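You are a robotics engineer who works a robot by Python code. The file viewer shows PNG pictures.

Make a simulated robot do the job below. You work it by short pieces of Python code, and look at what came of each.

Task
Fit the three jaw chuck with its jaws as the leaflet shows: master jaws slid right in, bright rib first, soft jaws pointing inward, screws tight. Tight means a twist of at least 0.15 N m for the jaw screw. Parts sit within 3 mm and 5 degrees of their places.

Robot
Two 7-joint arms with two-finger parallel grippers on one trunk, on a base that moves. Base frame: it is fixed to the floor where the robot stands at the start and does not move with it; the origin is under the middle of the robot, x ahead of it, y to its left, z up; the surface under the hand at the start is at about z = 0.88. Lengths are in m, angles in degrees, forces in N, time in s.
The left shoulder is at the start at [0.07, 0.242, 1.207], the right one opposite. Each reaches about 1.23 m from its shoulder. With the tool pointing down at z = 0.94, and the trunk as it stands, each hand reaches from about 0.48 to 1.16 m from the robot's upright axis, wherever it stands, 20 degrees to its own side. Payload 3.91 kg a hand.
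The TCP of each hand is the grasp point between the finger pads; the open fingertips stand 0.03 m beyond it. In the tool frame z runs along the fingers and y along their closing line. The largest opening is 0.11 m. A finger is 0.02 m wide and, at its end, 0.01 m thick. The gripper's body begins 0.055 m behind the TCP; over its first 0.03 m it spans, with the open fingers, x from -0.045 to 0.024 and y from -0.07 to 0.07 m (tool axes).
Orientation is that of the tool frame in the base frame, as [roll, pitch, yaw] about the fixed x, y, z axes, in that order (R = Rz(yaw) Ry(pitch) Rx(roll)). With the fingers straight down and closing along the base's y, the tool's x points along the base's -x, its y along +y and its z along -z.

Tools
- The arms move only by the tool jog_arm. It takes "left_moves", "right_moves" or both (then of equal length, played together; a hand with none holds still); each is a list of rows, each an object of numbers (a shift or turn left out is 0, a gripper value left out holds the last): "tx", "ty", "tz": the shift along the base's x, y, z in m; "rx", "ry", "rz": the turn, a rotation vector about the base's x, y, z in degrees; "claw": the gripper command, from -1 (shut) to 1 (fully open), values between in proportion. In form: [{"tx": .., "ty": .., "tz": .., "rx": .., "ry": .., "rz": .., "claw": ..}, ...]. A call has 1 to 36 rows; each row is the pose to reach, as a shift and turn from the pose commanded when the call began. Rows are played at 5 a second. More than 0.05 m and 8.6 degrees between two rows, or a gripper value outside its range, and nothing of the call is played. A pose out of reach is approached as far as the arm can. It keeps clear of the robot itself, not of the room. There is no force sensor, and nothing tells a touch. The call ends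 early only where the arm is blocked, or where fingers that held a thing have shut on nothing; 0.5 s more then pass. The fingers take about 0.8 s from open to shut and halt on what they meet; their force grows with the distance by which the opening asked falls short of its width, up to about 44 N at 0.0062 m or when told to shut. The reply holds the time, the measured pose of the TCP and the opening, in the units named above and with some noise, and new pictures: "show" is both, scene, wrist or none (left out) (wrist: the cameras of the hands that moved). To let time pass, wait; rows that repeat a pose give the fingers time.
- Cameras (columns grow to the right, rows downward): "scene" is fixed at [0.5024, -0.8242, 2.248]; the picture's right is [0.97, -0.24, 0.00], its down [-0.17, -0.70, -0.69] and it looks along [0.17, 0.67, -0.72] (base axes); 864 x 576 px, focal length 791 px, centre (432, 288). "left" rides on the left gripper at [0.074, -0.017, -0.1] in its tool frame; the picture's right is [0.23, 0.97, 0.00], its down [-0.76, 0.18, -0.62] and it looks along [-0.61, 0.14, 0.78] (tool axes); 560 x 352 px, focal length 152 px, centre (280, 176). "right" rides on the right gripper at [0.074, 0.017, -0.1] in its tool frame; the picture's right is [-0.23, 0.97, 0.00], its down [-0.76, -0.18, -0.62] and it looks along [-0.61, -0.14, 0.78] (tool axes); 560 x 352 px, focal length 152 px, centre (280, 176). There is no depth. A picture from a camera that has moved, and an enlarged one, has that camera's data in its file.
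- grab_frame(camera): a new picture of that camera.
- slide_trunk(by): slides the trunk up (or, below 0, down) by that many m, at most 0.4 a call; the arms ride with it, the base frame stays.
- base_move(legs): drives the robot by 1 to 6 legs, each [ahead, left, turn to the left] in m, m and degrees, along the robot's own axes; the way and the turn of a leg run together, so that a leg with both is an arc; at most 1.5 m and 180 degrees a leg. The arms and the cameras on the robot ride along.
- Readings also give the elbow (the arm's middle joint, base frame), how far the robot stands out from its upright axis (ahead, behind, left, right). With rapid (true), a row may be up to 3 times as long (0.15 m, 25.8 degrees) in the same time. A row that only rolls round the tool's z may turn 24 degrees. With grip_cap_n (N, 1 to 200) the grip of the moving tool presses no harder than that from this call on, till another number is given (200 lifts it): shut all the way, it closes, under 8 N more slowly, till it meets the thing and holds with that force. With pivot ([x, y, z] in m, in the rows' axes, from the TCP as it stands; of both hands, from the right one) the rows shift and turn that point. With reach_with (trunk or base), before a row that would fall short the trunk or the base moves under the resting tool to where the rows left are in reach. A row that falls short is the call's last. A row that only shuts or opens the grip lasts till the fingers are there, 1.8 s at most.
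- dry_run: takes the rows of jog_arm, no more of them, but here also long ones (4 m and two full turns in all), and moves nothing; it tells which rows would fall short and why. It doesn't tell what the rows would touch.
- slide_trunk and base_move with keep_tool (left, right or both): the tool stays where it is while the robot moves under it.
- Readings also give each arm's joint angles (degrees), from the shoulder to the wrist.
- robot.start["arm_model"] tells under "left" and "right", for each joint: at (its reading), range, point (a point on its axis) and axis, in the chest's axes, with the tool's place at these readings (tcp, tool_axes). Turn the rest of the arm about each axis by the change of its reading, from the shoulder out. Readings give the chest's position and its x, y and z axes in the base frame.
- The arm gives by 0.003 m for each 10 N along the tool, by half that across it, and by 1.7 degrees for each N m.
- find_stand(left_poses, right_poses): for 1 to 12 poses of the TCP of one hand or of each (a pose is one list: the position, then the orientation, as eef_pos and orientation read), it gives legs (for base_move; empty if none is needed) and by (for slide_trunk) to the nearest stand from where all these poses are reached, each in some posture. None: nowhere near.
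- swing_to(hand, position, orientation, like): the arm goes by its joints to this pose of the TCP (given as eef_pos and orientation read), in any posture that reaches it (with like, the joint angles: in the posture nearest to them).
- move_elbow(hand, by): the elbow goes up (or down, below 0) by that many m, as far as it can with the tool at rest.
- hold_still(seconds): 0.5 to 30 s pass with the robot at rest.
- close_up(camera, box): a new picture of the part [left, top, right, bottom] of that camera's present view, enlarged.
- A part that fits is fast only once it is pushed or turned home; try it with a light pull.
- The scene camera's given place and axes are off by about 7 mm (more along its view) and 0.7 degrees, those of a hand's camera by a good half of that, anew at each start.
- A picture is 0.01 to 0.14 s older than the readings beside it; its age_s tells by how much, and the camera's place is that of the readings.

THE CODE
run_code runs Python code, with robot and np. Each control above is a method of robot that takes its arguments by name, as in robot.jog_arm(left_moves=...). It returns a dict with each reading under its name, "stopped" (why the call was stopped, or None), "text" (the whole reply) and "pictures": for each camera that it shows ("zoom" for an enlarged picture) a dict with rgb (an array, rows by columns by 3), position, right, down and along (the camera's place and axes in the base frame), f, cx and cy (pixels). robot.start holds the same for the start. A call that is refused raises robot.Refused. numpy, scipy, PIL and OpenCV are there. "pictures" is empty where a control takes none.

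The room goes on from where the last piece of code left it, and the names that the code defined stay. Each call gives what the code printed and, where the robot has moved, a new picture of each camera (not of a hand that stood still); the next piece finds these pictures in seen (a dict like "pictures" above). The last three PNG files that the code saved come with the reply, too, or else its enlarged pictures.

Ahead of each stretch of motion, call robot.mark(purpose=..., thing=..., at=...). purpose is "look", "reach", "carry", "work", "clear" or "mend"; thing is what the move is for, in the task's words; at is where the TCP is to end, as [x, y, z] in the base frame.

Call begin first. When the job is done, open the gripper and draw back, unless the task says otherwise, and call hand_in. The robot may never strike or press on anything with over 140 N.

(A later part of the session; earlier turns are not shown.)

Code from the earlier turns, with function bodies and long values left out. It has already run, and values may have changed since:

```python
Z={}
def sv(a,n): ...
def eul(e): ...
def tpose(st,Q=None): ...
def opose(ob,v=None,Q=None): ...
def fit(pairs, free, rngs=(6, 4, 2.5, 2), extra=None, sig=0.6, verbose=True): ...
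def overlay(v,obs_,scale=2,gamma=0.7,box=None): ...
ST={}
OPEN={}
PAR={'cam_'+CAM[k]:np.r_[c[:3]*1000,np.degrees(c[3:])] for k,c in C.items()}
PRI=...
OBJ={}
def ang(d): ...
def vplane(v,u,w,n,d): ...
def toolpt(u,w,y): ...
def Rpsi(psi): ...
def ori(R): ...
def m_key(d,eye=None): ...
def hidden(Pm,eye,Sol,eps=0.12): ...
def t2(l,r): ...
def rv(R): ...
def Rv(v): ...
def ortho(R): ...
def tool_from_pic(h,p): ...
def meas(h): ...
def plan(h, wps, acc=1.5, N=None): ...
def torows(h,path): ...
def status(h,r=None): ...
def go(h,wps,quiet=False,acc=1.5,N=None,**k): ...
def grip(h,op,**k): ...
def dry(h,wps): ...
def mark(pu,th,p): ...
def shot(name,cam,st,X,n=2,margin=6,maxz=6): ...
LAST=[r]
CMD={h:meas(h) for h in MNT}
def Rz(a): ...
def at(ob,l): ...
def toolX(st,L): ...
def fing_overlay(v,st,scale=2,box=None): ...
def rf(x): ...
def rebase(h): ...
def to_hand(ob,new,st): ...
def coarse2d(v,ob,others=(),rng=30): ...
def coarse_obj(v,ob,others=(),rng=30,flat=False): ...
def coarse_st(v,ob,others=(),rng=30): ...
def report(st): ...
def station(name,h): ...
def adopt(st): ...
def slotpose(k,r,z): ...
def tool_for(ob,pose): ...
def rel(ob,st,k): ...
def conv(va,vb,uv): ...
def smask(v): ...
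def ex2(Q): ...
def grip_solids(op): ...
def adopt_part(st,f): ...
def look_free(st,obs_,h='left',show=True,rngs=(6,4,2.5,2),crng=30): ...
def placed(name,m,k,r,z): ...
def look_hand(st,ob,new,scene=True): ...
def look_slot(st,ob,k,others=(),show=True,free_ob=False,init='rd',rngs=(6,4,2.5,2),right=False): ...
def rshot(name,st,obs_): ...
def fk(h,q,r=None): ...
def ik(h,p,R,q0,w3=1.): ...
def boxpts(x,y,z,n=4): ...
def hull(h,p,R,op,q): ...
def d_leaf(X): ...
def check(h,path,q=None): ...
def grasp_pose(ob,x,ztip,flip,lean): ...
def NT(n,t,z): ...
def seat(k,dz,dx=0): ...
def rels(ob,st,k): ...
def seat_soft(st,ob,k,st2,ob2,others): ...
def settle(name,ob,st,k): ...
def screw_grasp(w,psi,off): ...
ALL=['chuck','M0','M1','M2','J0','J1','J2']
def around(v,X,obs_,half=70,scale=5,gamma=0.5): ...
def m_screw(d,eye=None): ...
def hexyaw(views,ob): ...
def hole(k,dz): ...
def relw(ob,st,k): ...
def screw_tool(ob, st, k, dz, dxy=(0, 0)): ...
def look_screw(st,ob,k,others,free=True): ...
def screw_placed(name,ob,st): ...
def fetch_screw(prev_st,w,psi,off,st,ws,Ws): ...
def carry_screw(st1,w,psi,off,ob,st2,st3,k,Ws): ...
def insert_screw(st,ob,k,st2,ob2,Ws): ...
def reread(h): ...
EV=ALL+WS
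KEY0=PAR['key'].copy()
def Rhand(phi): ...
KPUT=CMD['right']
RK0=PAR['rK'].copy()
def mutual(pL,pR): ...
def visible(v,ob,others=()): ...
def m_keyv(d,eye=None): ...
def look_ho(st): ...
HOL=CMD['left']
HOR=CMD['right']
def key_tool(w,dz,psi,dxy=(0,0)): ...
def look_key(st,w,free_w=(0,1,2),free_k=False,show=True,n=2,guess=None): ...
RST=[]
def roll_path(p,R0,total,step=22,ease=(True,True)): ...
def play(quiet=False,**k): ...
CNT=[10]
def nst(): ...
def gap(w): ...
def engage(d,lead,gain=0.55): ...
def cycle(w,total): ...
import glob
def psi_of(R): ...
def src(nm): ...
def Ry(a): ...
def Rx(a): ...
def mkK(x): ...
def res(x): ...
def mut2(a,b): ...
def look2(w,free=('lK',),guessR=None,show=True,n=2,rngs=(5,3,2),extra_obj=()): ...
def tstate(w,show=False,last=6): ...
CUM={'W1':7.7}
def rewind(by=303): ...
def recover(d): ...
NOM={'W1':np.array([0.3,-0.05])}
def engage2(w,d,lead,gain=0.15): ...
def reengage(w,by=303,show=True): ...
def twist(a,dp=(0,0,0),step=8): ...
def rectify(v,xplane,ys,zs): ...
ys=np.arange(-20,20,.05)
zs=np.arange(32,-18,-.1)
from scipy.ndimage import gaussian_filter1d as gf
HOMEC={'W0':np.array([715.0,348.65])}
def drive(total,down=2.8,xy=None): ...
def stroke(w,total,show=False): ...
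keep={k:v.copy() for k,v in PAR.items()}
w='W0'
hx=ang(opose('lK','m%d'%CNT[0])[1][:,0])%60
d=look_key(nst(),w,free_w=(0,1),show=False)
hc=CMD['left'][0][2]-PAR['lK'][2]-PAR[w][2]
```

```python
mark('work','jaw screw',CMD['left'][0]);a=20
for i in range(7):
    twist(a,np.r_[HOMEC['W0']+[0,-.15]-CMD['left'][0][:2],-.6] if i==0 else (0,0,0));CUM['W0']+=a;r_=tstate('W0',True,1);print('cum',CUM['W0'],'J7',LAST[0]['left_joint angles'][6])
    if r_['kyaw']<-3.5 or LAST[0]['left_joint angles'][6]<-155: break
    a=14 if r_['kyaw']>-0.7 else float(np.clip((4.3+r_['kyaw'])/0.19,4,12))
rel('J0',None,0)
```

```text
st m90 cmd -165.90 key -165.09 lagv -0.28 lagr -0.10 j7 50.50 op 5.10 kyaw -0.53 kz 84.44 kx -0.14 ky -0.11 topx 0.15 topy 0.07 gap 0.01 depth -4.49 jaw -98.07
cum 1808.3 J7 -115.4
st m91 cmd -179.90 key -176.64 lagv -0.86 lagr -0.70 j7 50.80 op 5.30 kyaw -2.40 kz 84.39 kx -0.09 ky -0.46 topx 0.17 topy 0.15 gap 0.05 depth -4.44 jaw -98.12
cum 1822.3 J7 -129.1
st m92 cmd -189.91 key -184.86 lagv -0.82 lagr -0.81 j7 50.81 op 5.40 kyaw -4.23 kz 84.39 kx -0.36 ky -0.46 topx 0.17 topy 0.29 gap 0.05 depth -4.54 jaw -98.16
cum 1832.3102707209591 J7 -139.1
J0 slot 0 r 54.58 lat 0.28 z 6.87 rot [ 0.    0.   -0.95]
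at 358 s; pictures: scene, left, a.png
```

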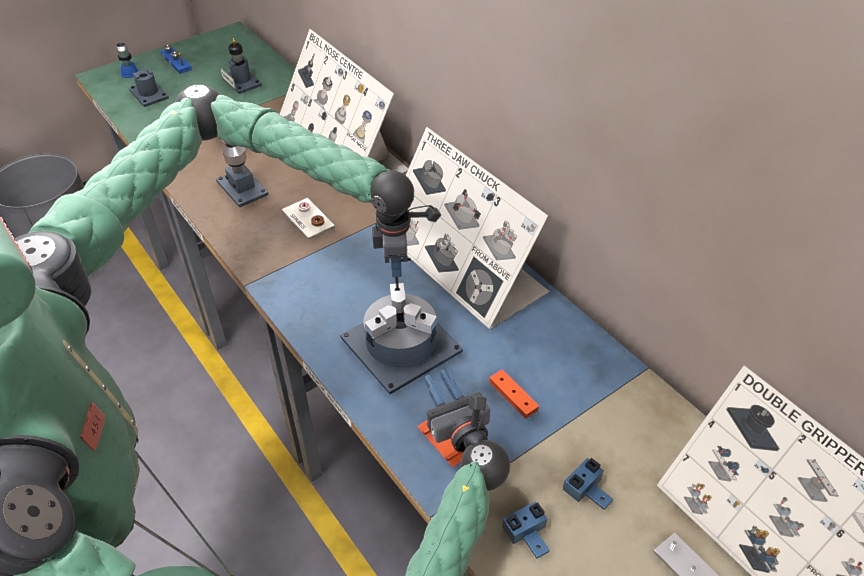

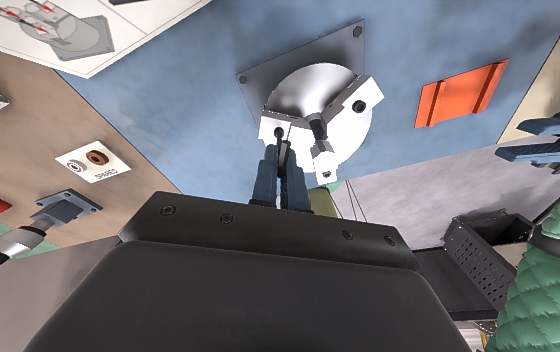

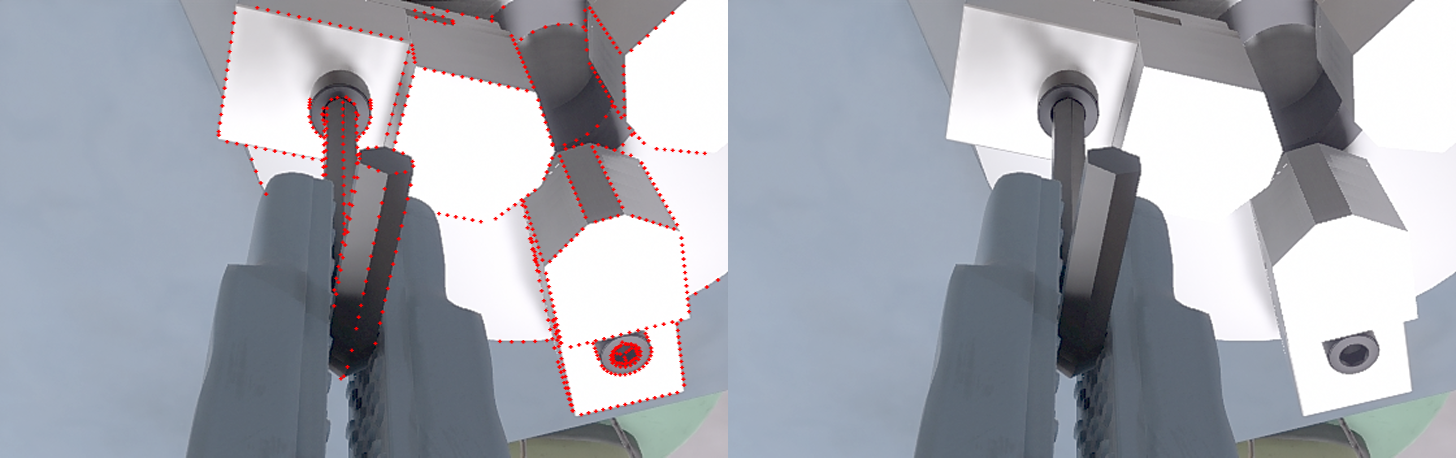

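```python
for s in ['m87','m89','m90','m91','m92']:
    a=rectify(s+'_k',9.5,ys,zs);out=[]
    for (z0,z1),(y0,y1) in(((-8,3),(-19,-14)),((-14,-6),(14,19.5))):
        pr=a[(zs>z0)&(zs<z1)].mean(0);g=np.linalg.norm(gf(pr,3,axis=0,order=1),axis=1);m=(ys>y0)&(ys<y1);i=np.flatnonzero(m)[np.argmax(g[m])];wv=np.maximum(g[i-12:i+13]-g[i]*.5,0);out.append((ys[i-12:i+13]*wv).sum()/wv.sum())
    print(s,np.round(out,2),round(out[1]-out[0],2),OPEN[s])
import linecache
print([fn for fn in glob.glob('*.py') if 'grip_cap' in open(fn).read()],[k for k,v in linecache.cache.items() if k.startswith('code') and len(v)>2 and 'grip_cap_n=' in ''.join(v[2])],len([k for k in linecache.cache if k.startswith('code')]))
print(HOR,HOL,PAR['keyH'],PAR['rK'],KPUT,KEY0,CMD['right'],sep='\n')
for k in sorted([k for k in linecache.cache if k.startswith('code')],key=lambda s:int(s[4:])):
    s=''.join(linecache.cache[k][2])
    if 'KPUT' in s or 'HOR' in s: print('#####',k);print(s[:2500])
```

```text
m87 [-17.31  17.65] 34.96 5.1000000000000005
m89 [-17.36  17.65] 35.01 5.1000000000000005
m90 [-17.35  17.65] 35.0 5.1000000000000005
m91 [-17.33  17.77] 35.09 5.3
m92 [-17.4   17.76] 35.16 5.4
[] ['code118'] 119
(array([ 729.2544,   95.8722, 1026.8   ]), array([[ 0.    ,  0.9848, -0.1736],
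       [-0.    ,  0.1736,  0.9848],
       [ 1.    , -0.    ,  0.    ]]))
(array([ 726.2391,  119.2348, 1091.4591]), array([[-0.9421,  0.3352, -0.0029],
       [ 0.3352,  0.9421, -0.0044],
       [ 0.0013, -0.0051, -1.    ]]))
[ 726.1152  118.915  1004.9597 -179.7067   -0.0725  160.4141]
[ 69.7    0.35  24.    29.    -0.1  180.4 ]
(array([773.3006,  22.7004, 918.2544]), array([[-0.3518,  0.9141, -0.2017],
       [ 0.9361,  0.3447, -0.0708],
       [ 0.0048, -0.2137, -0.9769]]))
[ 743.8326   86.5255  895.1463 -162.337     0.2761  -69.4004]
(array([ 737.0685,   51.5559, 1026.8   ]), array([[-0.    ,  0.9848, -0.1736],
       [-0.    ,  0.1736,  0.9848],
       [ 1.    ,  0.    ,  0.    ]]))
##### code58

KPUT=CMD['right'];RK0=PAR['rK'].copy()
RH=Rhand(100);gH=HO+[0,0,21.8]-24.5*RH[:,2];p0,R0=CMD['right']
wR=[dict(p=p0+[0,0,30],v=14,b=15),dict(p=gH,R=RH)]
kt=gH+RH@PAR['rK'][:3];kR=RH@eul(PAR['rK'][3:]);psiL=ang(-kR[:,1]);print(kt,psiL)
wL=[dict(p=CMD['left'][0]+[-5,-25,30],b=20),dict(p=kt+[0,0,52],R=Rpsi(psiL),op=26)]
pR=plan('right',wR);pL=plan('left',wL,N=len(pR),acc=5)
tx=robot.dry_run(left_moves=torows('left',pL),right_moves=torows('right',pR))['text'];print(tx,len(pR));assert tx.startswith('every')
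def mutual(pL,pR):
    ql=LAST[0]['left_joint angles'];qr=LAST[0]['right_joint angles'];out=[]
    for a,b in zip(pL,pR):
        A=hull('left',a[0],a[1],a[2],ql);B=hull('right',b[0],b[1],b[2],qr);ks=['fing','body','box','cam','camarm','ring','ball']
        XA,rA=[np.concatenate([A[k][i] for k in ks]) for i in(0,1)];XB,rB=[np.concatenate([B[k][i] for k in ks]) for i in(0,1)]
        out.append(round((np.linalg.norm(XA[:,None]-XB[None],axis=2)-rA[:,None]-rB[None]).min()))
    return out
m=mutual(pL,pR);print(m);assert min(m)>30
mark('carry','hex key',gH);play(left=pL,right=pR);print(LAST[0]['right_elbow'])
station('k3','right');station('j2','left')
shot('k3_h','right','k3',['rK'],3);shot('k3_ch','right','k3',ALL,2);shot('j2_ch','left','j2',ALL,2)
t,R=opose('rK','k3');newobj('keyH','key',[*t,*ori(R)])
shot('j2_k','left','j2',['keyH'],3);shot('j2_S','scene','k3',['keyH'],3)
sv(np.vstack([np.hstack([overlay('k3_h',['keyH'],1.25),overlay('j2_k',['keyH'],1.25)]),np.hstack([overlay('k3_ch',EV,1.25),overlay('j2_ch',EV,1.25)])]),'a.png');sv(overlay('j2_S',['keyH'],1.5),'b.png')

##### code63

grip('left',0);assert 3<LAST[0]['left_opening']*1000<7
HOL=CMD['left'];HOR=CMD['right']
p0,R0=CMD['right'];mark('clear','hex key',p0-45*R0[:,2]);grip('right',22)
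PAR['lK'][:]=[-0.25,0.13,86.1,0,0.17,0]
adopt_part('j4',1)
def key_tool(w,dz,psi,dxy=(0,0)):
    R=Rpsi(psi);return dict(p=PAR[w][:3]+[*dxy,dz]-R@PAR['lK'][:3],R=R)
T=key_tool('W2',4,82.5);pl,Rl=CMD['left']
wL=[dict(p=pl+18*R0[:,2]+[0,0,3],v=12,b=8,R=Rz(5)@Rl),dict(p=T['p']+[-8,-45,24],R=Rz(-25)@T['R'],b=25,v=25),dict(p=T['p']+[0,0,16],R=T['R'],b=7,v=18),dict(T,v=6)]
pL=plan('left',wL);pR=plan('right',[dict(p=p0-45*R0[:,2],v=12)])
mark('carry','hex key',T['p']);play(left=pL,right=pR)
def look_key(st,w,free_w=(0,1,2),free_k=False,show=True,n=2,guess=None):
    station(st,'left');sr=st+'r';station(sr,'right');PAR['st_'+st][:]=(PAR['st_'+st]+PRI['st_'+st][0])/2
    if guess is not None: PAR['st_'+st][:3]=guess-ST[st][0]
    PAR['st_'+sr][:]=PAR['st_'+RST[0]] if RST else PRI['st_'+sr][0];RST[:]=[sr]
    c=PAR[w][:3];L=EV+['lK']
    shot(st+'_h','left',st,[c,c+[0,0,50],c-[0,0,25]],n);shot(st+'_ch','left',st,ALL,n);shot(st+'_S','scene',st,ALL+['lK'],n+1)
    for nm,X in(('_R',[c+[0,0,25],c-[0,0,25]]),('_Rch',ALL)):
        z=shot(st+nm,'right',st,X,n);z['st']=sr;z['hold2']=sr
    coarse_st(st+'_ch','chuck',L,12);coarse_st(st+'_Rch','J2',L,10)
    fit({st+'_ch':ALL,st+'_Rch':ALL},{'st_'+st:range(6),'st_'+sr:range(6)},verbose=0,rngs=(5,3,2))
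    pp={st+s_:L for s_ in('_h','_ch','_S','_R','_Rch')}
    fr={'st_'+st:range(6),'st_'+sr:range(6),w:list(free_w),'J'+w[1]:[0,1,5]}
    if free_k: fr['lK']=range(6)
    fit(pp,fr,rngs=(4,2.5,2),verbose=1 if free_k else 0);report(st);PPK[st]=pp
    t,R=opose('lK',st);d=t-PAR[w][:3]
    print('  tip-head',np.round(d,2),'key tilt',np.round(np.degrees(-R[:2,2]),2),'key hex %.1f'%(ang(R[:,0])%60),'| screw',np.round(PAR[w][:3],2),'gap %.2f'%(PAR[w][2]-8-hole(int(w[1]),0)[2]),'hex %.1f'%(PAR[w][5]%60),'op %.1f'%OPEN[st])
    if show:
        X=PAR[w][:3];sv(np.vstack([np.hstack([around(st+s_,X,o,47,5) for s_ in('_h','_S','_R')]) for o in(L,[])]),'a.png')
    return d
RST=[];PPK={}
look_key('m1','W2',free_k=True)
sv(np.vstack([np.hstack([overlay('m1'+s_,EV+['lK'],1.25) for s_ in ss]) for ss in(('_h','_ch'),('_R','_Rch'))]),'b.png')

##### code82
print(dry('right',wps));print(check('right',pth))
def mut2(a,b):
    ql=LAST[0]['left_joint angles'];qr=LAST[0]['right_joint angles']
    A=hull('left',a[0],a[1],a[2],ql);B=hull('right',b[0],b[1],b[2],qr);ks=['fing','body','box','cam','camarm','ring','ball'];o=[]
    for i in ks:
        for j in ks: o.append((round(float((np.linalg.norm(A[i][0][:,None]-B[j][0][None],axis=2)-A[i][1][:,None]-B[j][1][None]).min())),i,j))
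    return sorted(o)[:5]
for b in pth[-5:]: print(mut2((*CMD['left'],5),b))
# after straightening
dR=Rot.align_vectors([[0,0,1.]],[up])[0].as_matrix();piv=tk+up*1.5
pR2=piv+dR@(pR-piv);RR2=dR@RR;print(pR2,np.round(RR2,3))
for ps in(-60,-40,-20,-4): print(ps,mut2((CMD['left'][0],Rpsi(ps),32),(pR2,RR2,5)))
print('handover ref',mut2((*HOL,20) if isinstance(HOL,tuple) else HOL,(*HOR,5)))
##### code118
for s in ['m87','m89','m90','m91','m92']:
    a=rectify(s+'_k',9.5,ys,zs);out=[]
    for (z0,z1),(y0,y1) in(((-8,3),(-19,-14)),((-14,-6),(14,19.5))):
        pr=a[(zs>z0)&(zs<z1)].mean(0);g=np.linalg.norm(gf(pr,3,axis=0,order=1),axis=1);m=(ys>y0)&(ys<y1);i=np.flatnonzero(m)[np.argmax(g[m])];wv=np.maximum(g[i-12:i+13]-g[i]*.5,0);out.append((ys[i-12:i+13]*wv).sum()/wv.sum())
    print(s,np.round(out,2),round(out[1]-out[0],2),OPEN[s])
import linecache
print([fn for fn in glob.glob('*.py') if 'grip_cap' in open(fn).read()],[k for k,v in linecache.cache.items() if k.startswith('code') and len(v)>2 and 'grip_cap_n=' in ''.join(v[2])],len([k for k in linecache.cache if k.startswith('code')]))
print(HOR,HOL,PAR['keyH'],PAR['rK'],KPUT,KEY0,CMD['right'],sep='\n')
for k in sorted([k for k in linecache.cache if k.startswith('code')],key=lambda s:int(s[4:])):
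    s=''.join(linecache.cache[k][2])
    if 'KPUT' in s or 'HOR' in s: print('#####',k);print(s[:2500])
at 358 s; pictures: none, as the robot has not moved
```

```python
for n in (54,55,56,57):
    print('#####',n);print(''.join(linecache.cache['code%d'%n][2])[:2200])
print(RK0,PAR['rK'],[k for k in OBJ]);print(tpose('k2') if 'k2' in ST else None)
print({k:PAR[k] for k in PAR if 'tray' in k.lower()})
```

```text
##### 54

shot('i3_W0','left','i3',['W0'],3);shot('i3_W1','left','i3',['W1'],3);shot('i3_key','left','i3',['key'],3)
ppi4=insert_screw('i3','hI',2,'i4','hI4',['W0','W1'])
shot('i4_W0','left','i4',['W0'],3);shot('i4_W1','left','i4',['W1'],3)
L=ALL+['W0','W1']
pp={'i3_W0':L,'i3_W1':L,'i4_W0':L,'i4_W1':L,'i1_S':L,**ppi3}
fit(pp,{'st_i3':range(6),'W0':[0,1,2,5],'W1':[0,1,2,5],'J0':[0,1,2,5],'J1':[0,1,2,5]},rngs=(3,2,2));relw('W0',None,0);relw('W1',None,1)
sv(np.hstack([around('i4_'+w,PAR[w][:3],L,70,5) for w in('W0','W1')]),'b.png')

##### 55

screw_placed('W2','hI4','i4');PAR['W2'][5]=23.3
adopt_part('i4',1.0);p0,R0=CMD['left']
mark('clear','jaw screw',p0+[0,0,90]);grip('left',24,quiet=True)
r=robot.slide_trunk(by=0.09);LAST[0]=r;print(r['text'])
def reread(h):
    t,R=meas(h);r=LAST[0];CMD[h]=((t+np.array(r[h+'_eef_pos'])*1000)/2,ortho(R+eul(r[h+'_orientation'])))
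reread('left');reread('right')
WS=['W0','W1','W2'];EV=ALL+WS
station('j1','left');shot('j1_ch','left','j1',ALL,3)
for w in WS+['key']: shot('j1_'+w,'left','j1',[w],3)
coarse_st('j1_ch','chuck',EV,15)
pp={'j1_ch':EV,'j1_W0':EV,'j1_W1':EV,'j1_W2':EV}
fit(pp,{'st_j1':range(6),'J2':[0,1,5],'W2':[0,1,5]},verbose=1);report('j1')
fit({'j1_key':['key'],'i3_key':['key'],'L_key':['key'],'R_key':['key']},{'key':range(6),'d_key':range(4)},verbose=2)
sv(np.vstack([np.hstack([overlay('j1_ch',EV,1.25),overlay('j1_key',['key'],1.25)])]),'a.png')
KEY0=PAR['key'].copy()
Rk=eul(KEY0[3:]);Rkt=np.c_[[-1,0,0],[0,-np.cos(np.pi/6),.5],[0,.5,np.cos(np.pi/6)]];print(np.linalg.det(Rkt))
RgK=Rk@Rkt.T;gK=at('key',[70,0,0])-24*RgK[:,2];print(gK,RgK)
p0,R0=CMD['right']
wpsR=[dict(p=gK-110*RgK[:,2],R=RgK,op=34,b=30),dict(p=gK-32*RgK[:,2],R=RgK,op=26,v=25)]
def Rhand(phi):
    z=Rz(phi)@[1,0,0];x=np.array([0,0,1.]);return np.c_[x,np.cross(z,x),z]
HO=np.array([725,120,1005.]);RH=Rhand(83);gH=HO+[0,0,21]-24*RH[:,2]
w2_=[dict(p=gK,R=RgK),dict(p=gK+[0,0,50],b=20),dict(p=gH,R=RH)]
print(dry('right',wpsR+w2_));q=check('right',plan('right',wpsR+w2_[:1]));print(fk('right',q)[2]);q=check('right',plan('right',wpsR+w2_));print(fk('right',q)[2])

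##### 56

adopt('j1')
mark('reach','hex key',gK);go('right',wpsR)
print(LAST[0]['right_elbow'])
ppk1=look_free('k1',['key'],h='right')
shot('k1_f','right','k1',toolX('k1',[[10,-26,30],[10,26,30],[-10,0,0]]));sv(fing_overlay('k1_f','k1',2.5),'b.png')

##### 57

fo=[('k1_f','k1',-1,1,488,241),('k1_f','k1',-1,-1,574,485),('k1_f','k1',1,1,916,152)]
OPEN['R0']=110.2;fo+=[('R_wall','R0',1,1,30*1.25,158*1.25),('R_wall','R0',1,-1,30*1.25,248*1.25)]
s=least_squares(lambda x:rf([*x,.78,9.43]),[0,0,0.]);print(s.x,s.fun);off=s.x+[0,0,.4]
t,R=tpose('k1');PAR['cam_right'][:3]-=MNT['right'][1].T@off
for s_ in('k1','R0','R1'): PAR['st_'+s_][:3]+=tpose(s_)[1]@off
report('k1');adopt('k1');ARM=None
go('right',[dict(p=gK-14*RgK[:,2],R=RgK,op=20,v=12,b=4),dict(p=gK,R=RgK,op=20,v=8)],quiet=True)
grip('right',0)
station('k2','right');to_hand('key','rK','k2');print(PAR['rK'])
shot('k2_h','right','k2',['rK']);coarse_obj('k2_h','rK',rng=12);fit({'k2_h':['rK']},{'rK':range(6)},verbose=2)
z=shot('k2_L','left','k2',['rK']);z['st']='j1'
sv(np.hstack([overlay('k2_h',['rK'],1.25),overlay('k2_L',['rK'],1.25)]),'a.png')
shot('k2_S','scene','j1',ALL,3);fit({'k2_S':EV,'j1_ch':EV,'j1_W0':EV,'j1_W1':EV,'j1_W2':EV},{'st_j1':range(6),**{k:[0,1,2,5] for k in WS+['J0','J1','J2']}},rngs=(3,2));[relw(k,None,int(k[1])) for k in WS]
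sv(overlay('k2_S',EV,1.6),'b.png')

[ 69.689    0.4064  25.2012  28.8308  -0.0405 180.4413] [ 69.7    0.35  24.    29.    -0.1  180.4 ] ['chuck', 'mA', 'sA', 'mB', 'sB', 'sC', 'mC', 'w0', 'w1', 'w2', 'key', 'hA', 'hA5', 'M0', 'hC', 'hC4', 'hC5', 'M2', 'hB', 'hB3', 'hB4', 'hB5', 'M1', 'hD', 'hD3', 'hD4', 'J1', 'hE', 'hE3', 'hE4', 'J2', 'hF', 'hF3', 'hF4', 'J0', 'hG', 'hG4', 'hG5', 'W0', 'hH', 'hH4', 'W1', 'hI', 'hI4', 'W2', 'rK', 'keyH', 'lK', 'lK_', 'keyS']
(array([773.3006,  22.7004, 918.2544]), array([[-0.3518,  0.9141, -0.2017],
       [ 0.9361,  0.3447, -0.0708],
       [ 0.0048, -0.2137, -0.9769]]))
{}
at 358 s; pictures: none, as the robot has not moved
```

```python
p0,R0=CMD['left'];tR,RR_=tpose(RST[0]);print(tR)
PAR['lK'][:]=[-0.3,-0.25,84.4,0.25,-0.35,-1.6]
tip=tR+RR_@[-21.8,0.3,24.0];Rl=Rpsi(-20-1.6);pl=tip-Rl@PAR['lK'][:3]+[0.2,0.4,0.6];zR=RR_[:,2];print(pl)
mark('carry','hex key',pl)
R1=Rz(3)@R0
sv_=CMD['left'];CMD['left']=(p0+[0,0,7],R1)
rest=plan('left',[dict(p=p0+[0,0,28],R=Rz(20)@R1,v=12,b=10),dict(p=[718,200,p0[2]+28],R=Rpsi(-75),b=30),dict(p=pl+zR*32,R=Rz(-6)@Rl,b=14,v=25),dict(p=pl,R=Rl,v=10)],acc=1.5);CMD['left']=sv_
pth=[(p0,Rz(2.5)@R0,0),(p0+[0,0,3],R1,0),(p0+[0,0,7],R1,0)]+rest
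print(len(pth));check('left',pth);m=mutual(pth,[(*CMD['right'],22)]*len(pth));print(m)
print(np.round([p+R@PAR['lK'][:3] for p,R,_ in pth]))
tx=robot.dry_run(left_moves=torows('left',pth))['text'];print(tx);assert tx.startswith('every') and min(m)>15 and len(pth)<=36
play(left=pth)
def look_h2():
    st=nst();station(st,'left');sr=st+'r';station(sr,'right')
    for s_ in(st,sr): PAR['st_'+s_][:]=(PAR['st_'+s_]+PRI['st_'+s_][0])/2
    shot(st+'_k','left',st,['lK'],2,margin=14);shot(st+'_ch','left',st,ALL,2);shot(st+'_S','scene',st,['lK'],3)
    for nm in('_k','_ch','_S'): Z[st+nm]['hold2']=sr
    for nm,X in(('_R',['lK']),('_Rch',ALL)):
        z=shot(st+nm,'right',st,X,2);z['st']=sr;z['hold2']=sr
    L=EV+['lK'];coarse_st(st+'_ch','chuck',L,12);coarse_st(st+'_Rch','J2',L,12)
    fit({st+'_ch':EV,st+'_Rch':EV},{'st_'+st:range(6),'st_'+sr:range(6)},verbose=0,rngs=(5,3,2))
    fit({st+'_ch':EV,st+'_Rch':L,st+'_k':['lK'],st+'_R':['lK'],st+'_S':['lK']},{'st_'+st:range(6),'st_'+sr:range(6),'lK':range(6)},verbose=1,rngs=(8,5,3,2));report(st);report(sr)
    t,R=opose('lK',st);tt,tR=tpose(sr);print('key in right tool',[np.round((t-R[:,2]*z_-tt)@tR,2) for z_ in (0,12,32)],'short dir %.1f'%ang(R[:,0]),'right az %.1f'%ang(tR[:,2]))
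    sv(np.vstack([np.hstack([overlay(st+a,L,1.3,.5),overlay(st+b,L,1.3,.5)]) for a,b in(('_k','_ch'),('_R','_Rch'))]),'a.png');return st
st=look_h2()
```

```text
[ 737.8564   53.675  1026.8791]
[ 734.0655   78.0562 1090.0139]
28
28 {} [ 88.  36. -89. 106.  88. -90.  48.]
[229, 230, 232, 234, 240, 243, 236, 225, 214, 205, 195, 183, 171, 160, 149, 139, 128, 116, 99, 83, 67, 52, 38, 27, 23, 22, 22, 22]
[[ 715.  349. 1001.]
 [ 715.  349. 1004.]
 [ 715.  349. 1008.]
 [ 715.  349. 1010.]
 [ 715.  349. 1018.]
 [ 715.  347. 1025.]
 [ 715.  340. 1029.]
 [ 715.  327. 1029.]
 [ 715.  314. 1029.]
 [ 716.  301. 1029.]
 [ 716.  289. 1029.]
 [ 716.  276. 1029.]
 [ 716.  263. 1029.]
 [ 717.  250. 1029.]
 [ 717.  238. 1029.]
 [ 717.  225. 1029.]
 [ 718.  212. 1028.]
 [ 719.  200. 1027.]
 [ 720.  184. 1024.]
 [ 721.  169. 1021.]
 [ 723.  154. 1017.]
 [ 725.  139. 1013.]
 [ 727.  124. 1009.]
 [ 729.  109. 1006.]
 [ 730.   99. 1006.]
 [ 732.   90. 1006.]
 [ 734.   81. 1006.]
 [ 734.   78. 1006.]]
every row is in reach
left tcp [ 734.27   76.71 1090.99] psi -21.84 err [ 0.21 -1.35  0.97] [ 0.03 -0.15 -0.24] op 5.5 J [89.1, 36.9, -89.5, 108.1, 88.7, -90.0, 49.4] rd-cam [-0.5 -0.4 -0.3]
n 1603 med px 0.38
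st_m93 [ 0.19  1.36 -0.56 -0.15  0.16  0.06] sd [0.09 0.07 0.11 0.02 0.03 0.02]
st_m93r [ 0.78  3.08 -0.28  0.09  0.13  0.17] sd [0.06 0.1  0.12 0.03 0.02 0.02]
lK [-0.14 -0.27 84.78  0.31 -0.1  -1.36] sd [0.08 0.04 0.13 0.05 0.04 0.12]
m93 vis [ 734.46   78.07 1090.42] | cmd-vis [-0.39 -0.01 -0.41] [ 0.12 -0.02  0.18] | rd-vis [-0.66 -1.77  0.28] [ 0.12 -0.02 -0.02] | cam-vis [-0.19 -1.36  0.56  0.15 -0.16 -0.06]
m93r vis [ 738.96   52.52 1027.02] | cmd-vis [-1.89 -0.97 -0.22] [ 0.08  0.05 -0.26] | rd-vis [-0.66 -2.02  1.18] [ 0.01 -0.02  0.04] | cam-vis [-0.78 -3.08  0.28 -0.09 -0.13 -0.17]
key in right tool [array([-21.34,   0.03,  25.49]), array([-9.34,  0.06, 25.57]), array([10.66,  0.11, 25.69])] short dir 159.6 right az 100.3
at 365 s; pictures: scene, right, left, a.png
```

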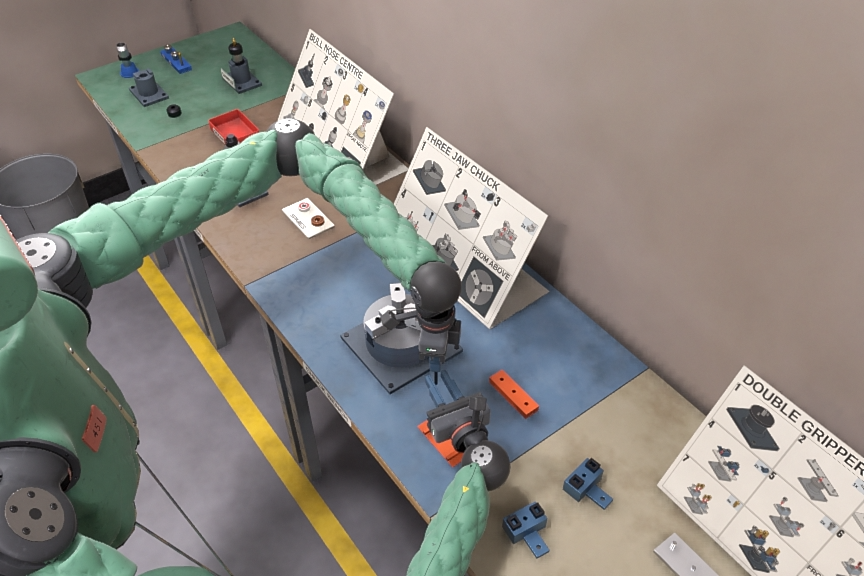

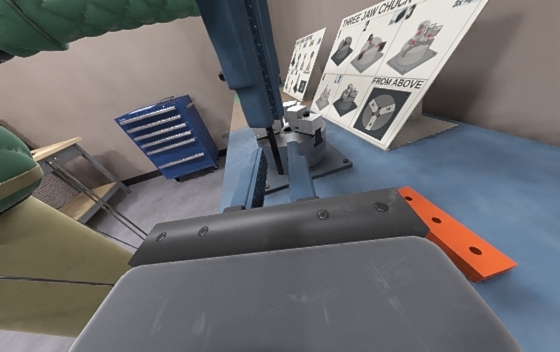

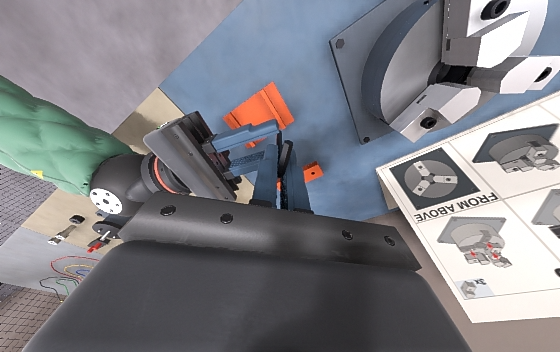

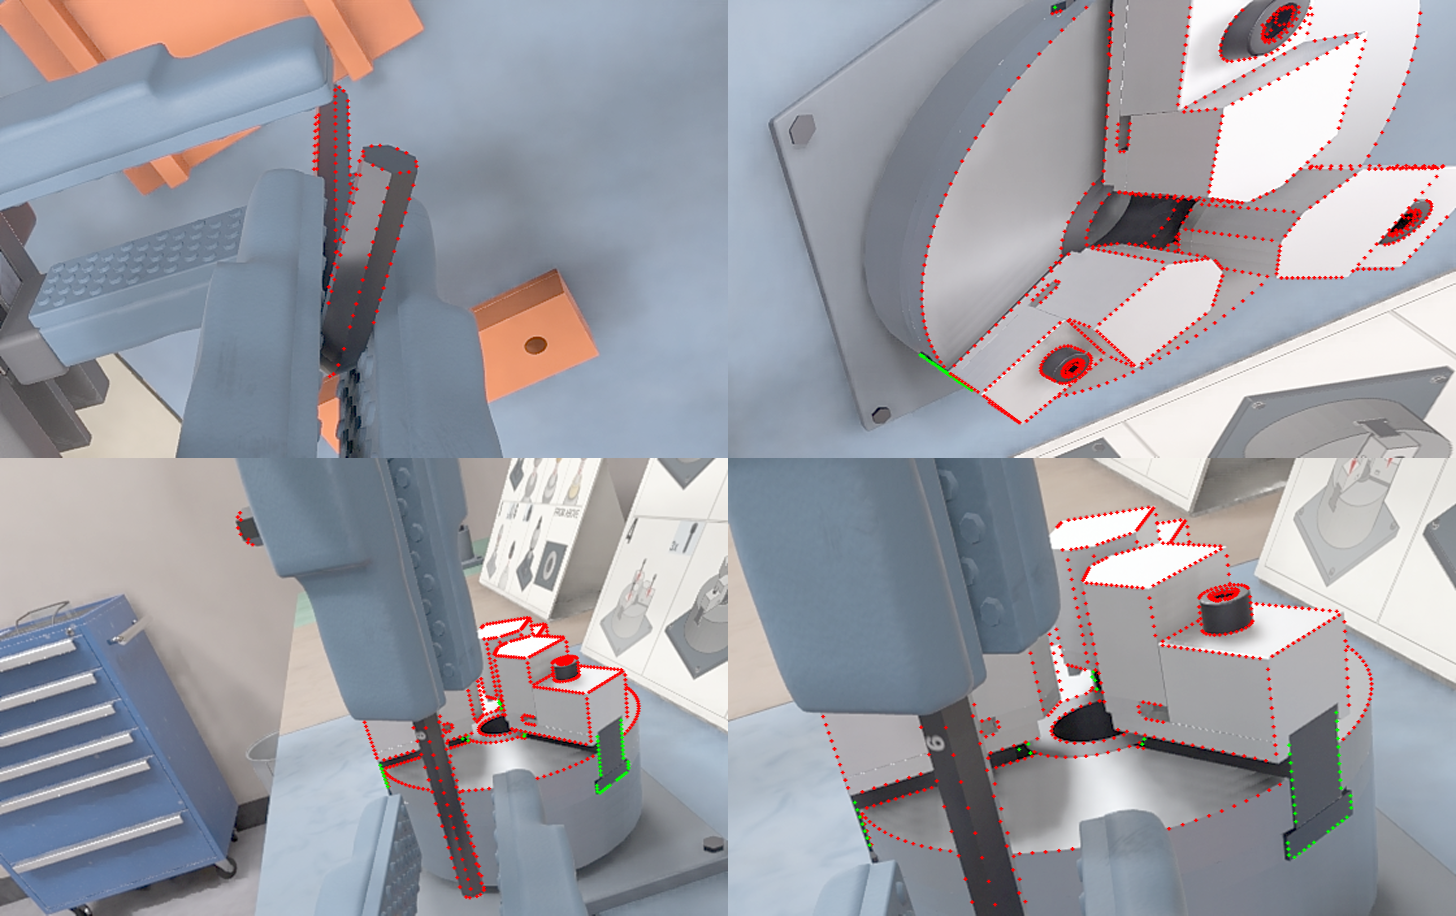

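```python
p0,R0=CMD['right'];p1=p0+R0@[0,-.2,1.2];mark('reach','hex key',p1)
play(right=[(p1,R0,14),(p1,R0,0)]);assert 3.8<LAST[0]['right_opening']*1000<6.2
st=look_h2()
sv(np.vstack([np.hstack([overlay('j1_key',['key'],1.3),overlay('k1_key',['key'],1.3)]),np.hstack([overlay('k2_h',['rK'],1.3),overlay('k2_full',[],1.3)])]),'b.png')
```

```text
NOTE ["right joints allow a turn about the tool's z of: [320.0, -110.0]"]
right tcp [ 737.09   50.98 1027.38] psi -114.90 err [ 0.43 -1.73  0.58] [-0.09  0.04 -0.27] op 5.1 J [44.3, 31.2, -54.4, 97.2, -46.2, 50.5, -76.7] rd-cam [ 0.6 -0.1  0.1]
n 1481 med px 0.40
st_m94 [ 0.1   2.18  0.6  -0.07  0.07 -0.12] sd [0.1  0.07 0.12 0.02 0.03 0.02]
st_m94r [ 1.08  2.05 -1.07 -0.04  0.01  0.09] sd [0.08 0.11 0.12 0.03 0.02 0.02]
lK [ 0.03 -0.32 84.81  0.32  0.   -1.29] sd [0.13 0.09 0.15 0.08 0.08 0.13]
m94 vis [ 734.33   78.16 1089.63] | cmd-vis [-0.26 -0.1   0.39] [ 0.17 -0.14  0.12] | rd-vis [ 0.17 -1.76  0.27] [ 0.2  -0.05 -0.08] | cam-vis [-0.1  -2.18 -0.6   0.07 -0.07  0.12]
m94r vis [ 738.17   53.03 1026.31] | cmd-vis [-1.51 -0.33  0.49] [ 0.12 -0.05  0.18] | rd-vis [-0.47 -2.13  1.19] [ 0.03 -0.02 -0.12] | cam-vis [-1.08 -2.05  1.07  0.04 -0.01 -0.09]
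key in right tool [array([-21.44,   0.08,  25.  ]), array([-9.44,  0.14, 25.06]), array([10.56,  0.23, 25.17])] short dir 159.6 right az 99.8
at 366 s; pictures: scene, right, a.png, b.png
```

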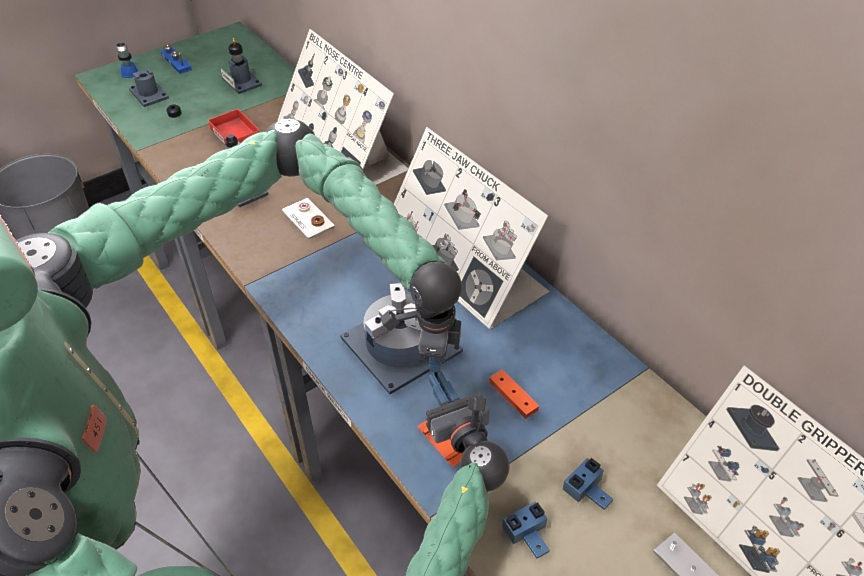

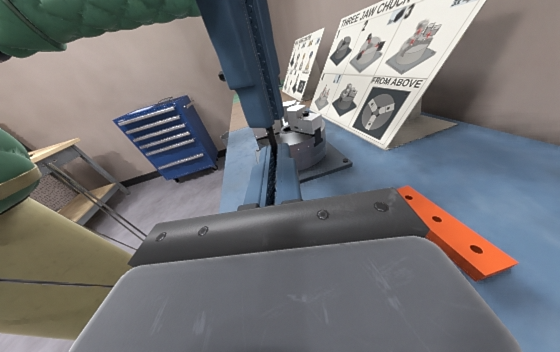

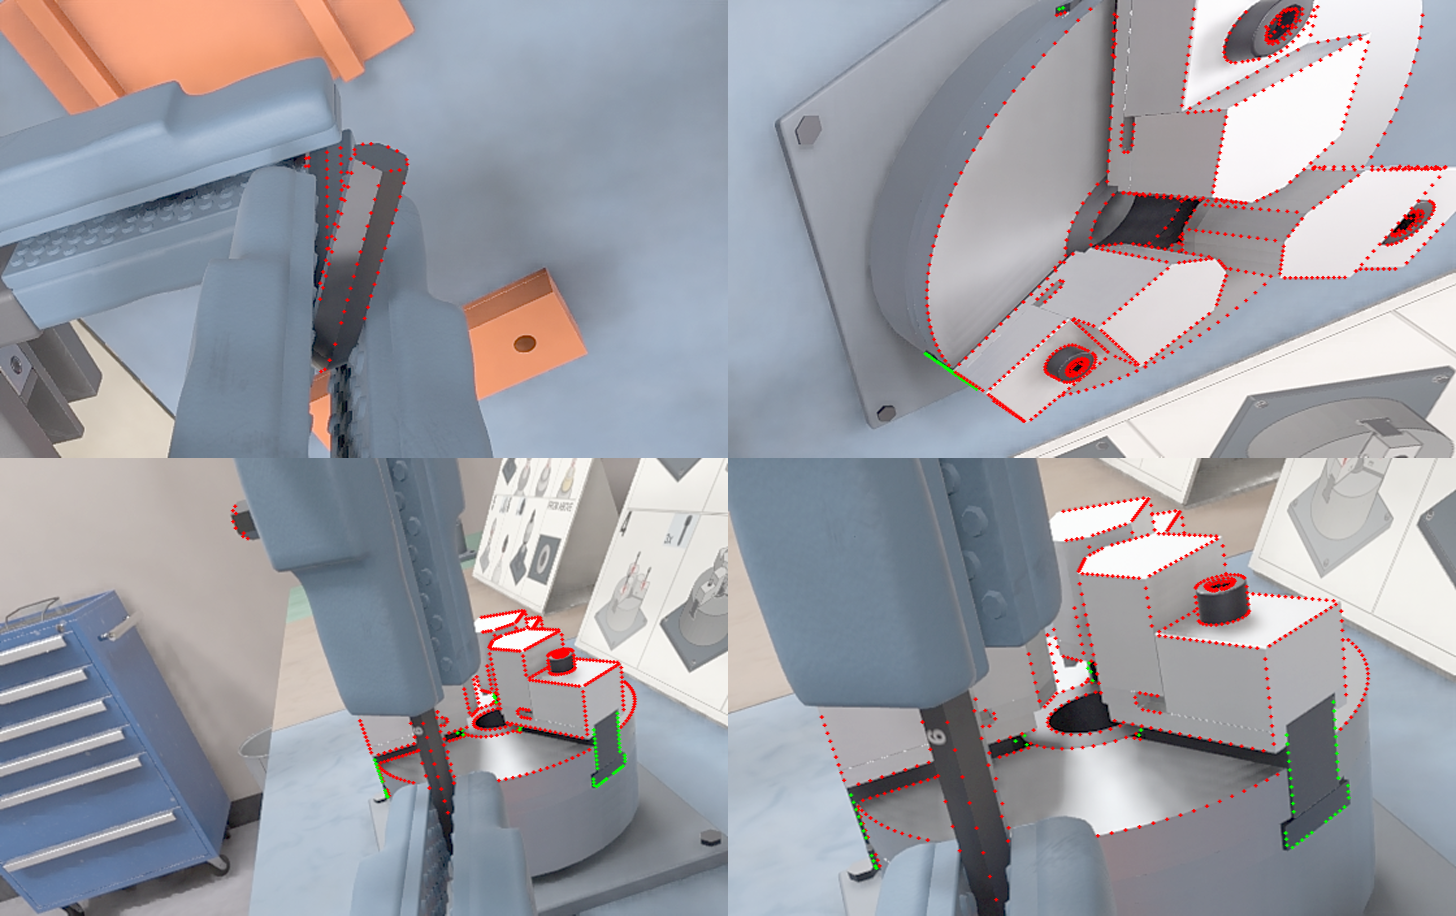

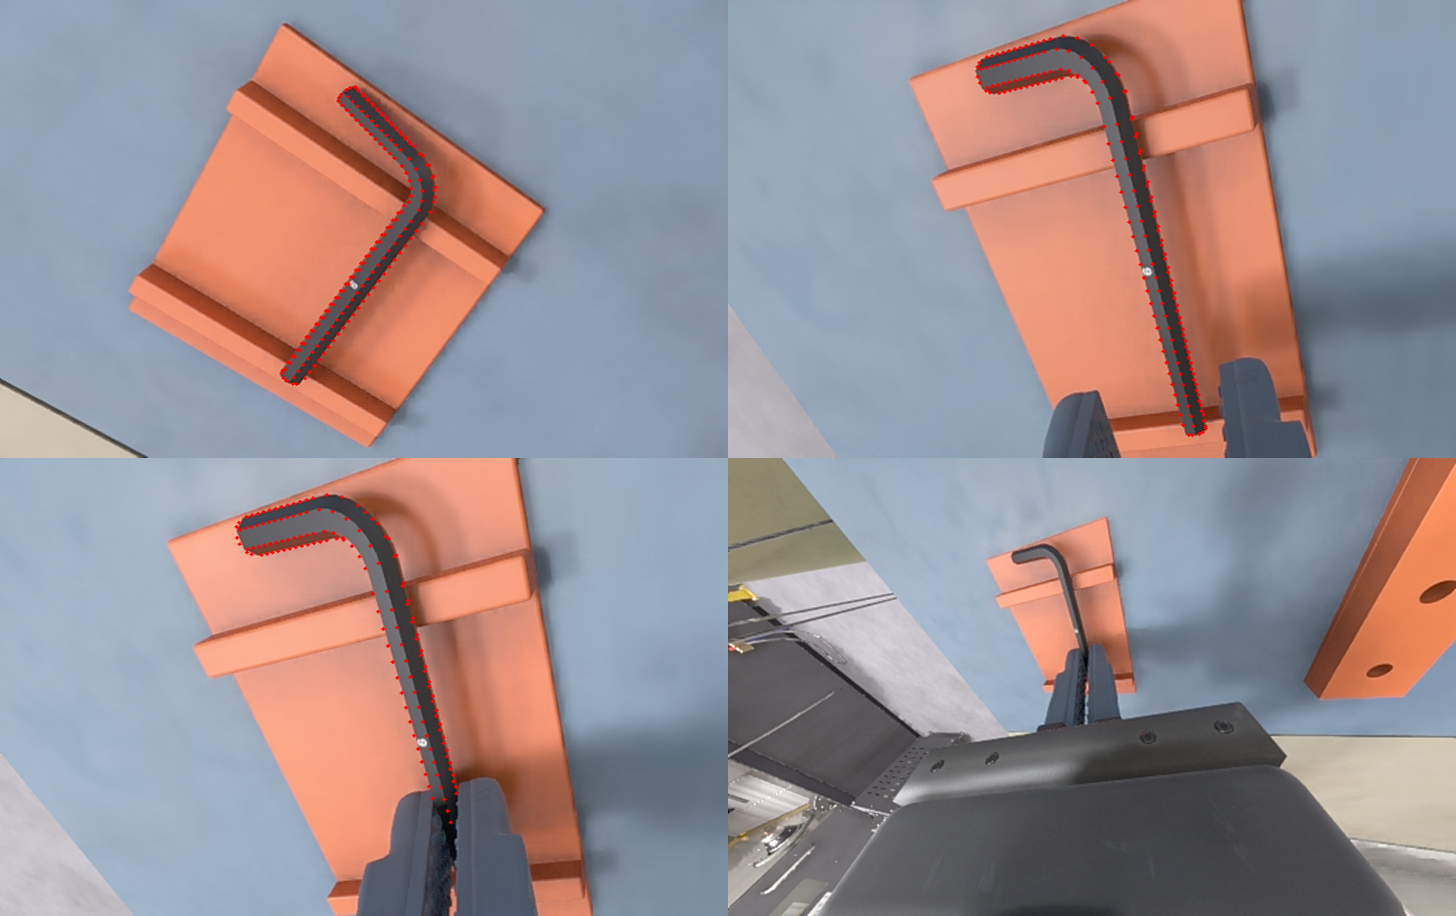

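```python
t,R=opose('lK','m94');A=np.array([[0,1,0],[0,0,1],[1,0,0.]]);tt,tR=tpose('m94r')
PAR['rK'][:]=[*((t-R[:,2]*91.5-tt)@tR),*ori(tR.T@R@A)];print(PAR['rK'])
Rk0=eul(KEY0[3:]);kp=KEY0[:3]+Rk0[:,0]*1.5
RgK_=KPUT[1];pg=kp+Rk0[:,0]*70-RgK_@(PAR['rK'][:3]+eul(PAR['rK'][3:])[:,0]*70);print(pg,KPUT[0],rv(tool_for('rK',(kp,Rk0))['R']@RgK_.T))
pl0,Rl0=CMD['left'];LEND=np.array([690,260,1190.])
mark('clear','hex key',LEND);grip('left',28,quiet=True)
pL=plan('left',[dict(p=pl0+[0,4,55],v=24,b=20,op=34),dict(p=LEND,v=32,op=50)])
pR=[(*CMD['right'],0)]*2+plan('right',[dict(p=pg+[0,0,34],R=RgK_,b=15),dict(p=pg+[0,0,9],v=11)],acc=2)
pL2=pL+[pL[-1]]*(len(pR)-len(pL));m=mutual(pL2,pR);print(len(pL),len(pR),m)
ql=LAST[0]['left_joint angles'];dk=[]
for a,b in zip(pL2,pR):
    Xk=np.array([[x,0,0] for x in range(0,92,6)]+[[0,y,0] for y in range(0,33,4)])@eul(PAR['rK'][3:]).T+PAR['rK'][:3];Xk=Xk@b[1].T+b[0]
    X,r=hull('left',a[0],a[1],a[2],ql)['fing'];dk.append(round((np.linalg.norm(X[:,None]-Xk[None],axis=2)-r[:,None]).min()))
print(dk);check('right',pR);check('left',pL)
tx=robot.dry_run(left_moves=torows('left',pL2),right_moves=torows('right',pR))['text'];print(tx);assert tx.startswith('every') and min(m)>20 and min(dk)>8
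mark('carry','hex key',pg);play(left=pL,right=pR)
station('n1','right');station('n1l','left')
shot('n1_h','right','n1',['rK'],3,margin=22);shot('n1_ch','right','n1',ALL,2);shot('n1l_ch','left','n1l',ALL,3)
z=shot('n1_L','left','n1',['rK'],3,margin=12);z['st']='n1l'
shot('n1_S','scene','n1',['rK'],3,margin=14)
sv(np.vstack([np.hstack([overlay('n1_h',['rK','key'],1.3),overlay('n1_L',['rK','key'],1.3)]),np.hstack([overlay('n1_ch',EV,1.3),overlay('n1l_ch',EV,1.3)])]),'a.png');sv(overlay('n1_S',['rK'],1.2),'b.png')
```

```text
[  70.0616    0.5081   25.4838   30.2593    0.3058 -179.7325]
[773.9088  21.2531 919.3701] [773.3006  22.7004 918.2544] [0.2429 0.3665 0.1964]
10 18 [30, 50, 74, 94, 116, 144, 160, 175, 188, 184, 173, 163, 157, 154, 157, 164, 169, 171]
[13, 14, 19, 36, 57, 84, 115, 149, 182, 203, 216, 231, 246, 262, 276, 286, 293, 295]
18 {} [  52.   13.  -54.   86. -122.  118.  -53.]
10 {} [ 97.  56. -89. 115.  97. -94.  37.]
every row is in reach
NOTE ["left joints allow a turn about the tool's z of: [210.0, -130.0]", "right joints allow a turn about the tool's z of: [210.0, -120.0]"]
left tcp [ 688.36  259.58 1189.13] psi -21.61 err [-1.64 -0.42 -0.87] [-0.27  0.17 -0.01] op 49.4 J [94.1, 56.2, -84.6, 116.5, 95.7, -96.6, 39.0] rd-cam [0.4 0.5 0.7]
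right tcp [774.54  20.24 928.31] psi -69.47 err [ 0.63 -1.01 -0.06] [-0.04 -0.19 -0.07] op 5.1 J [80.6, 21.7, -95.7, 88.1, -89.9, 88.7, -43.8] rd-cam [0.1 0.3 0.6]
at 371 s; pictures: scene, right, left, a.png, b.png
```

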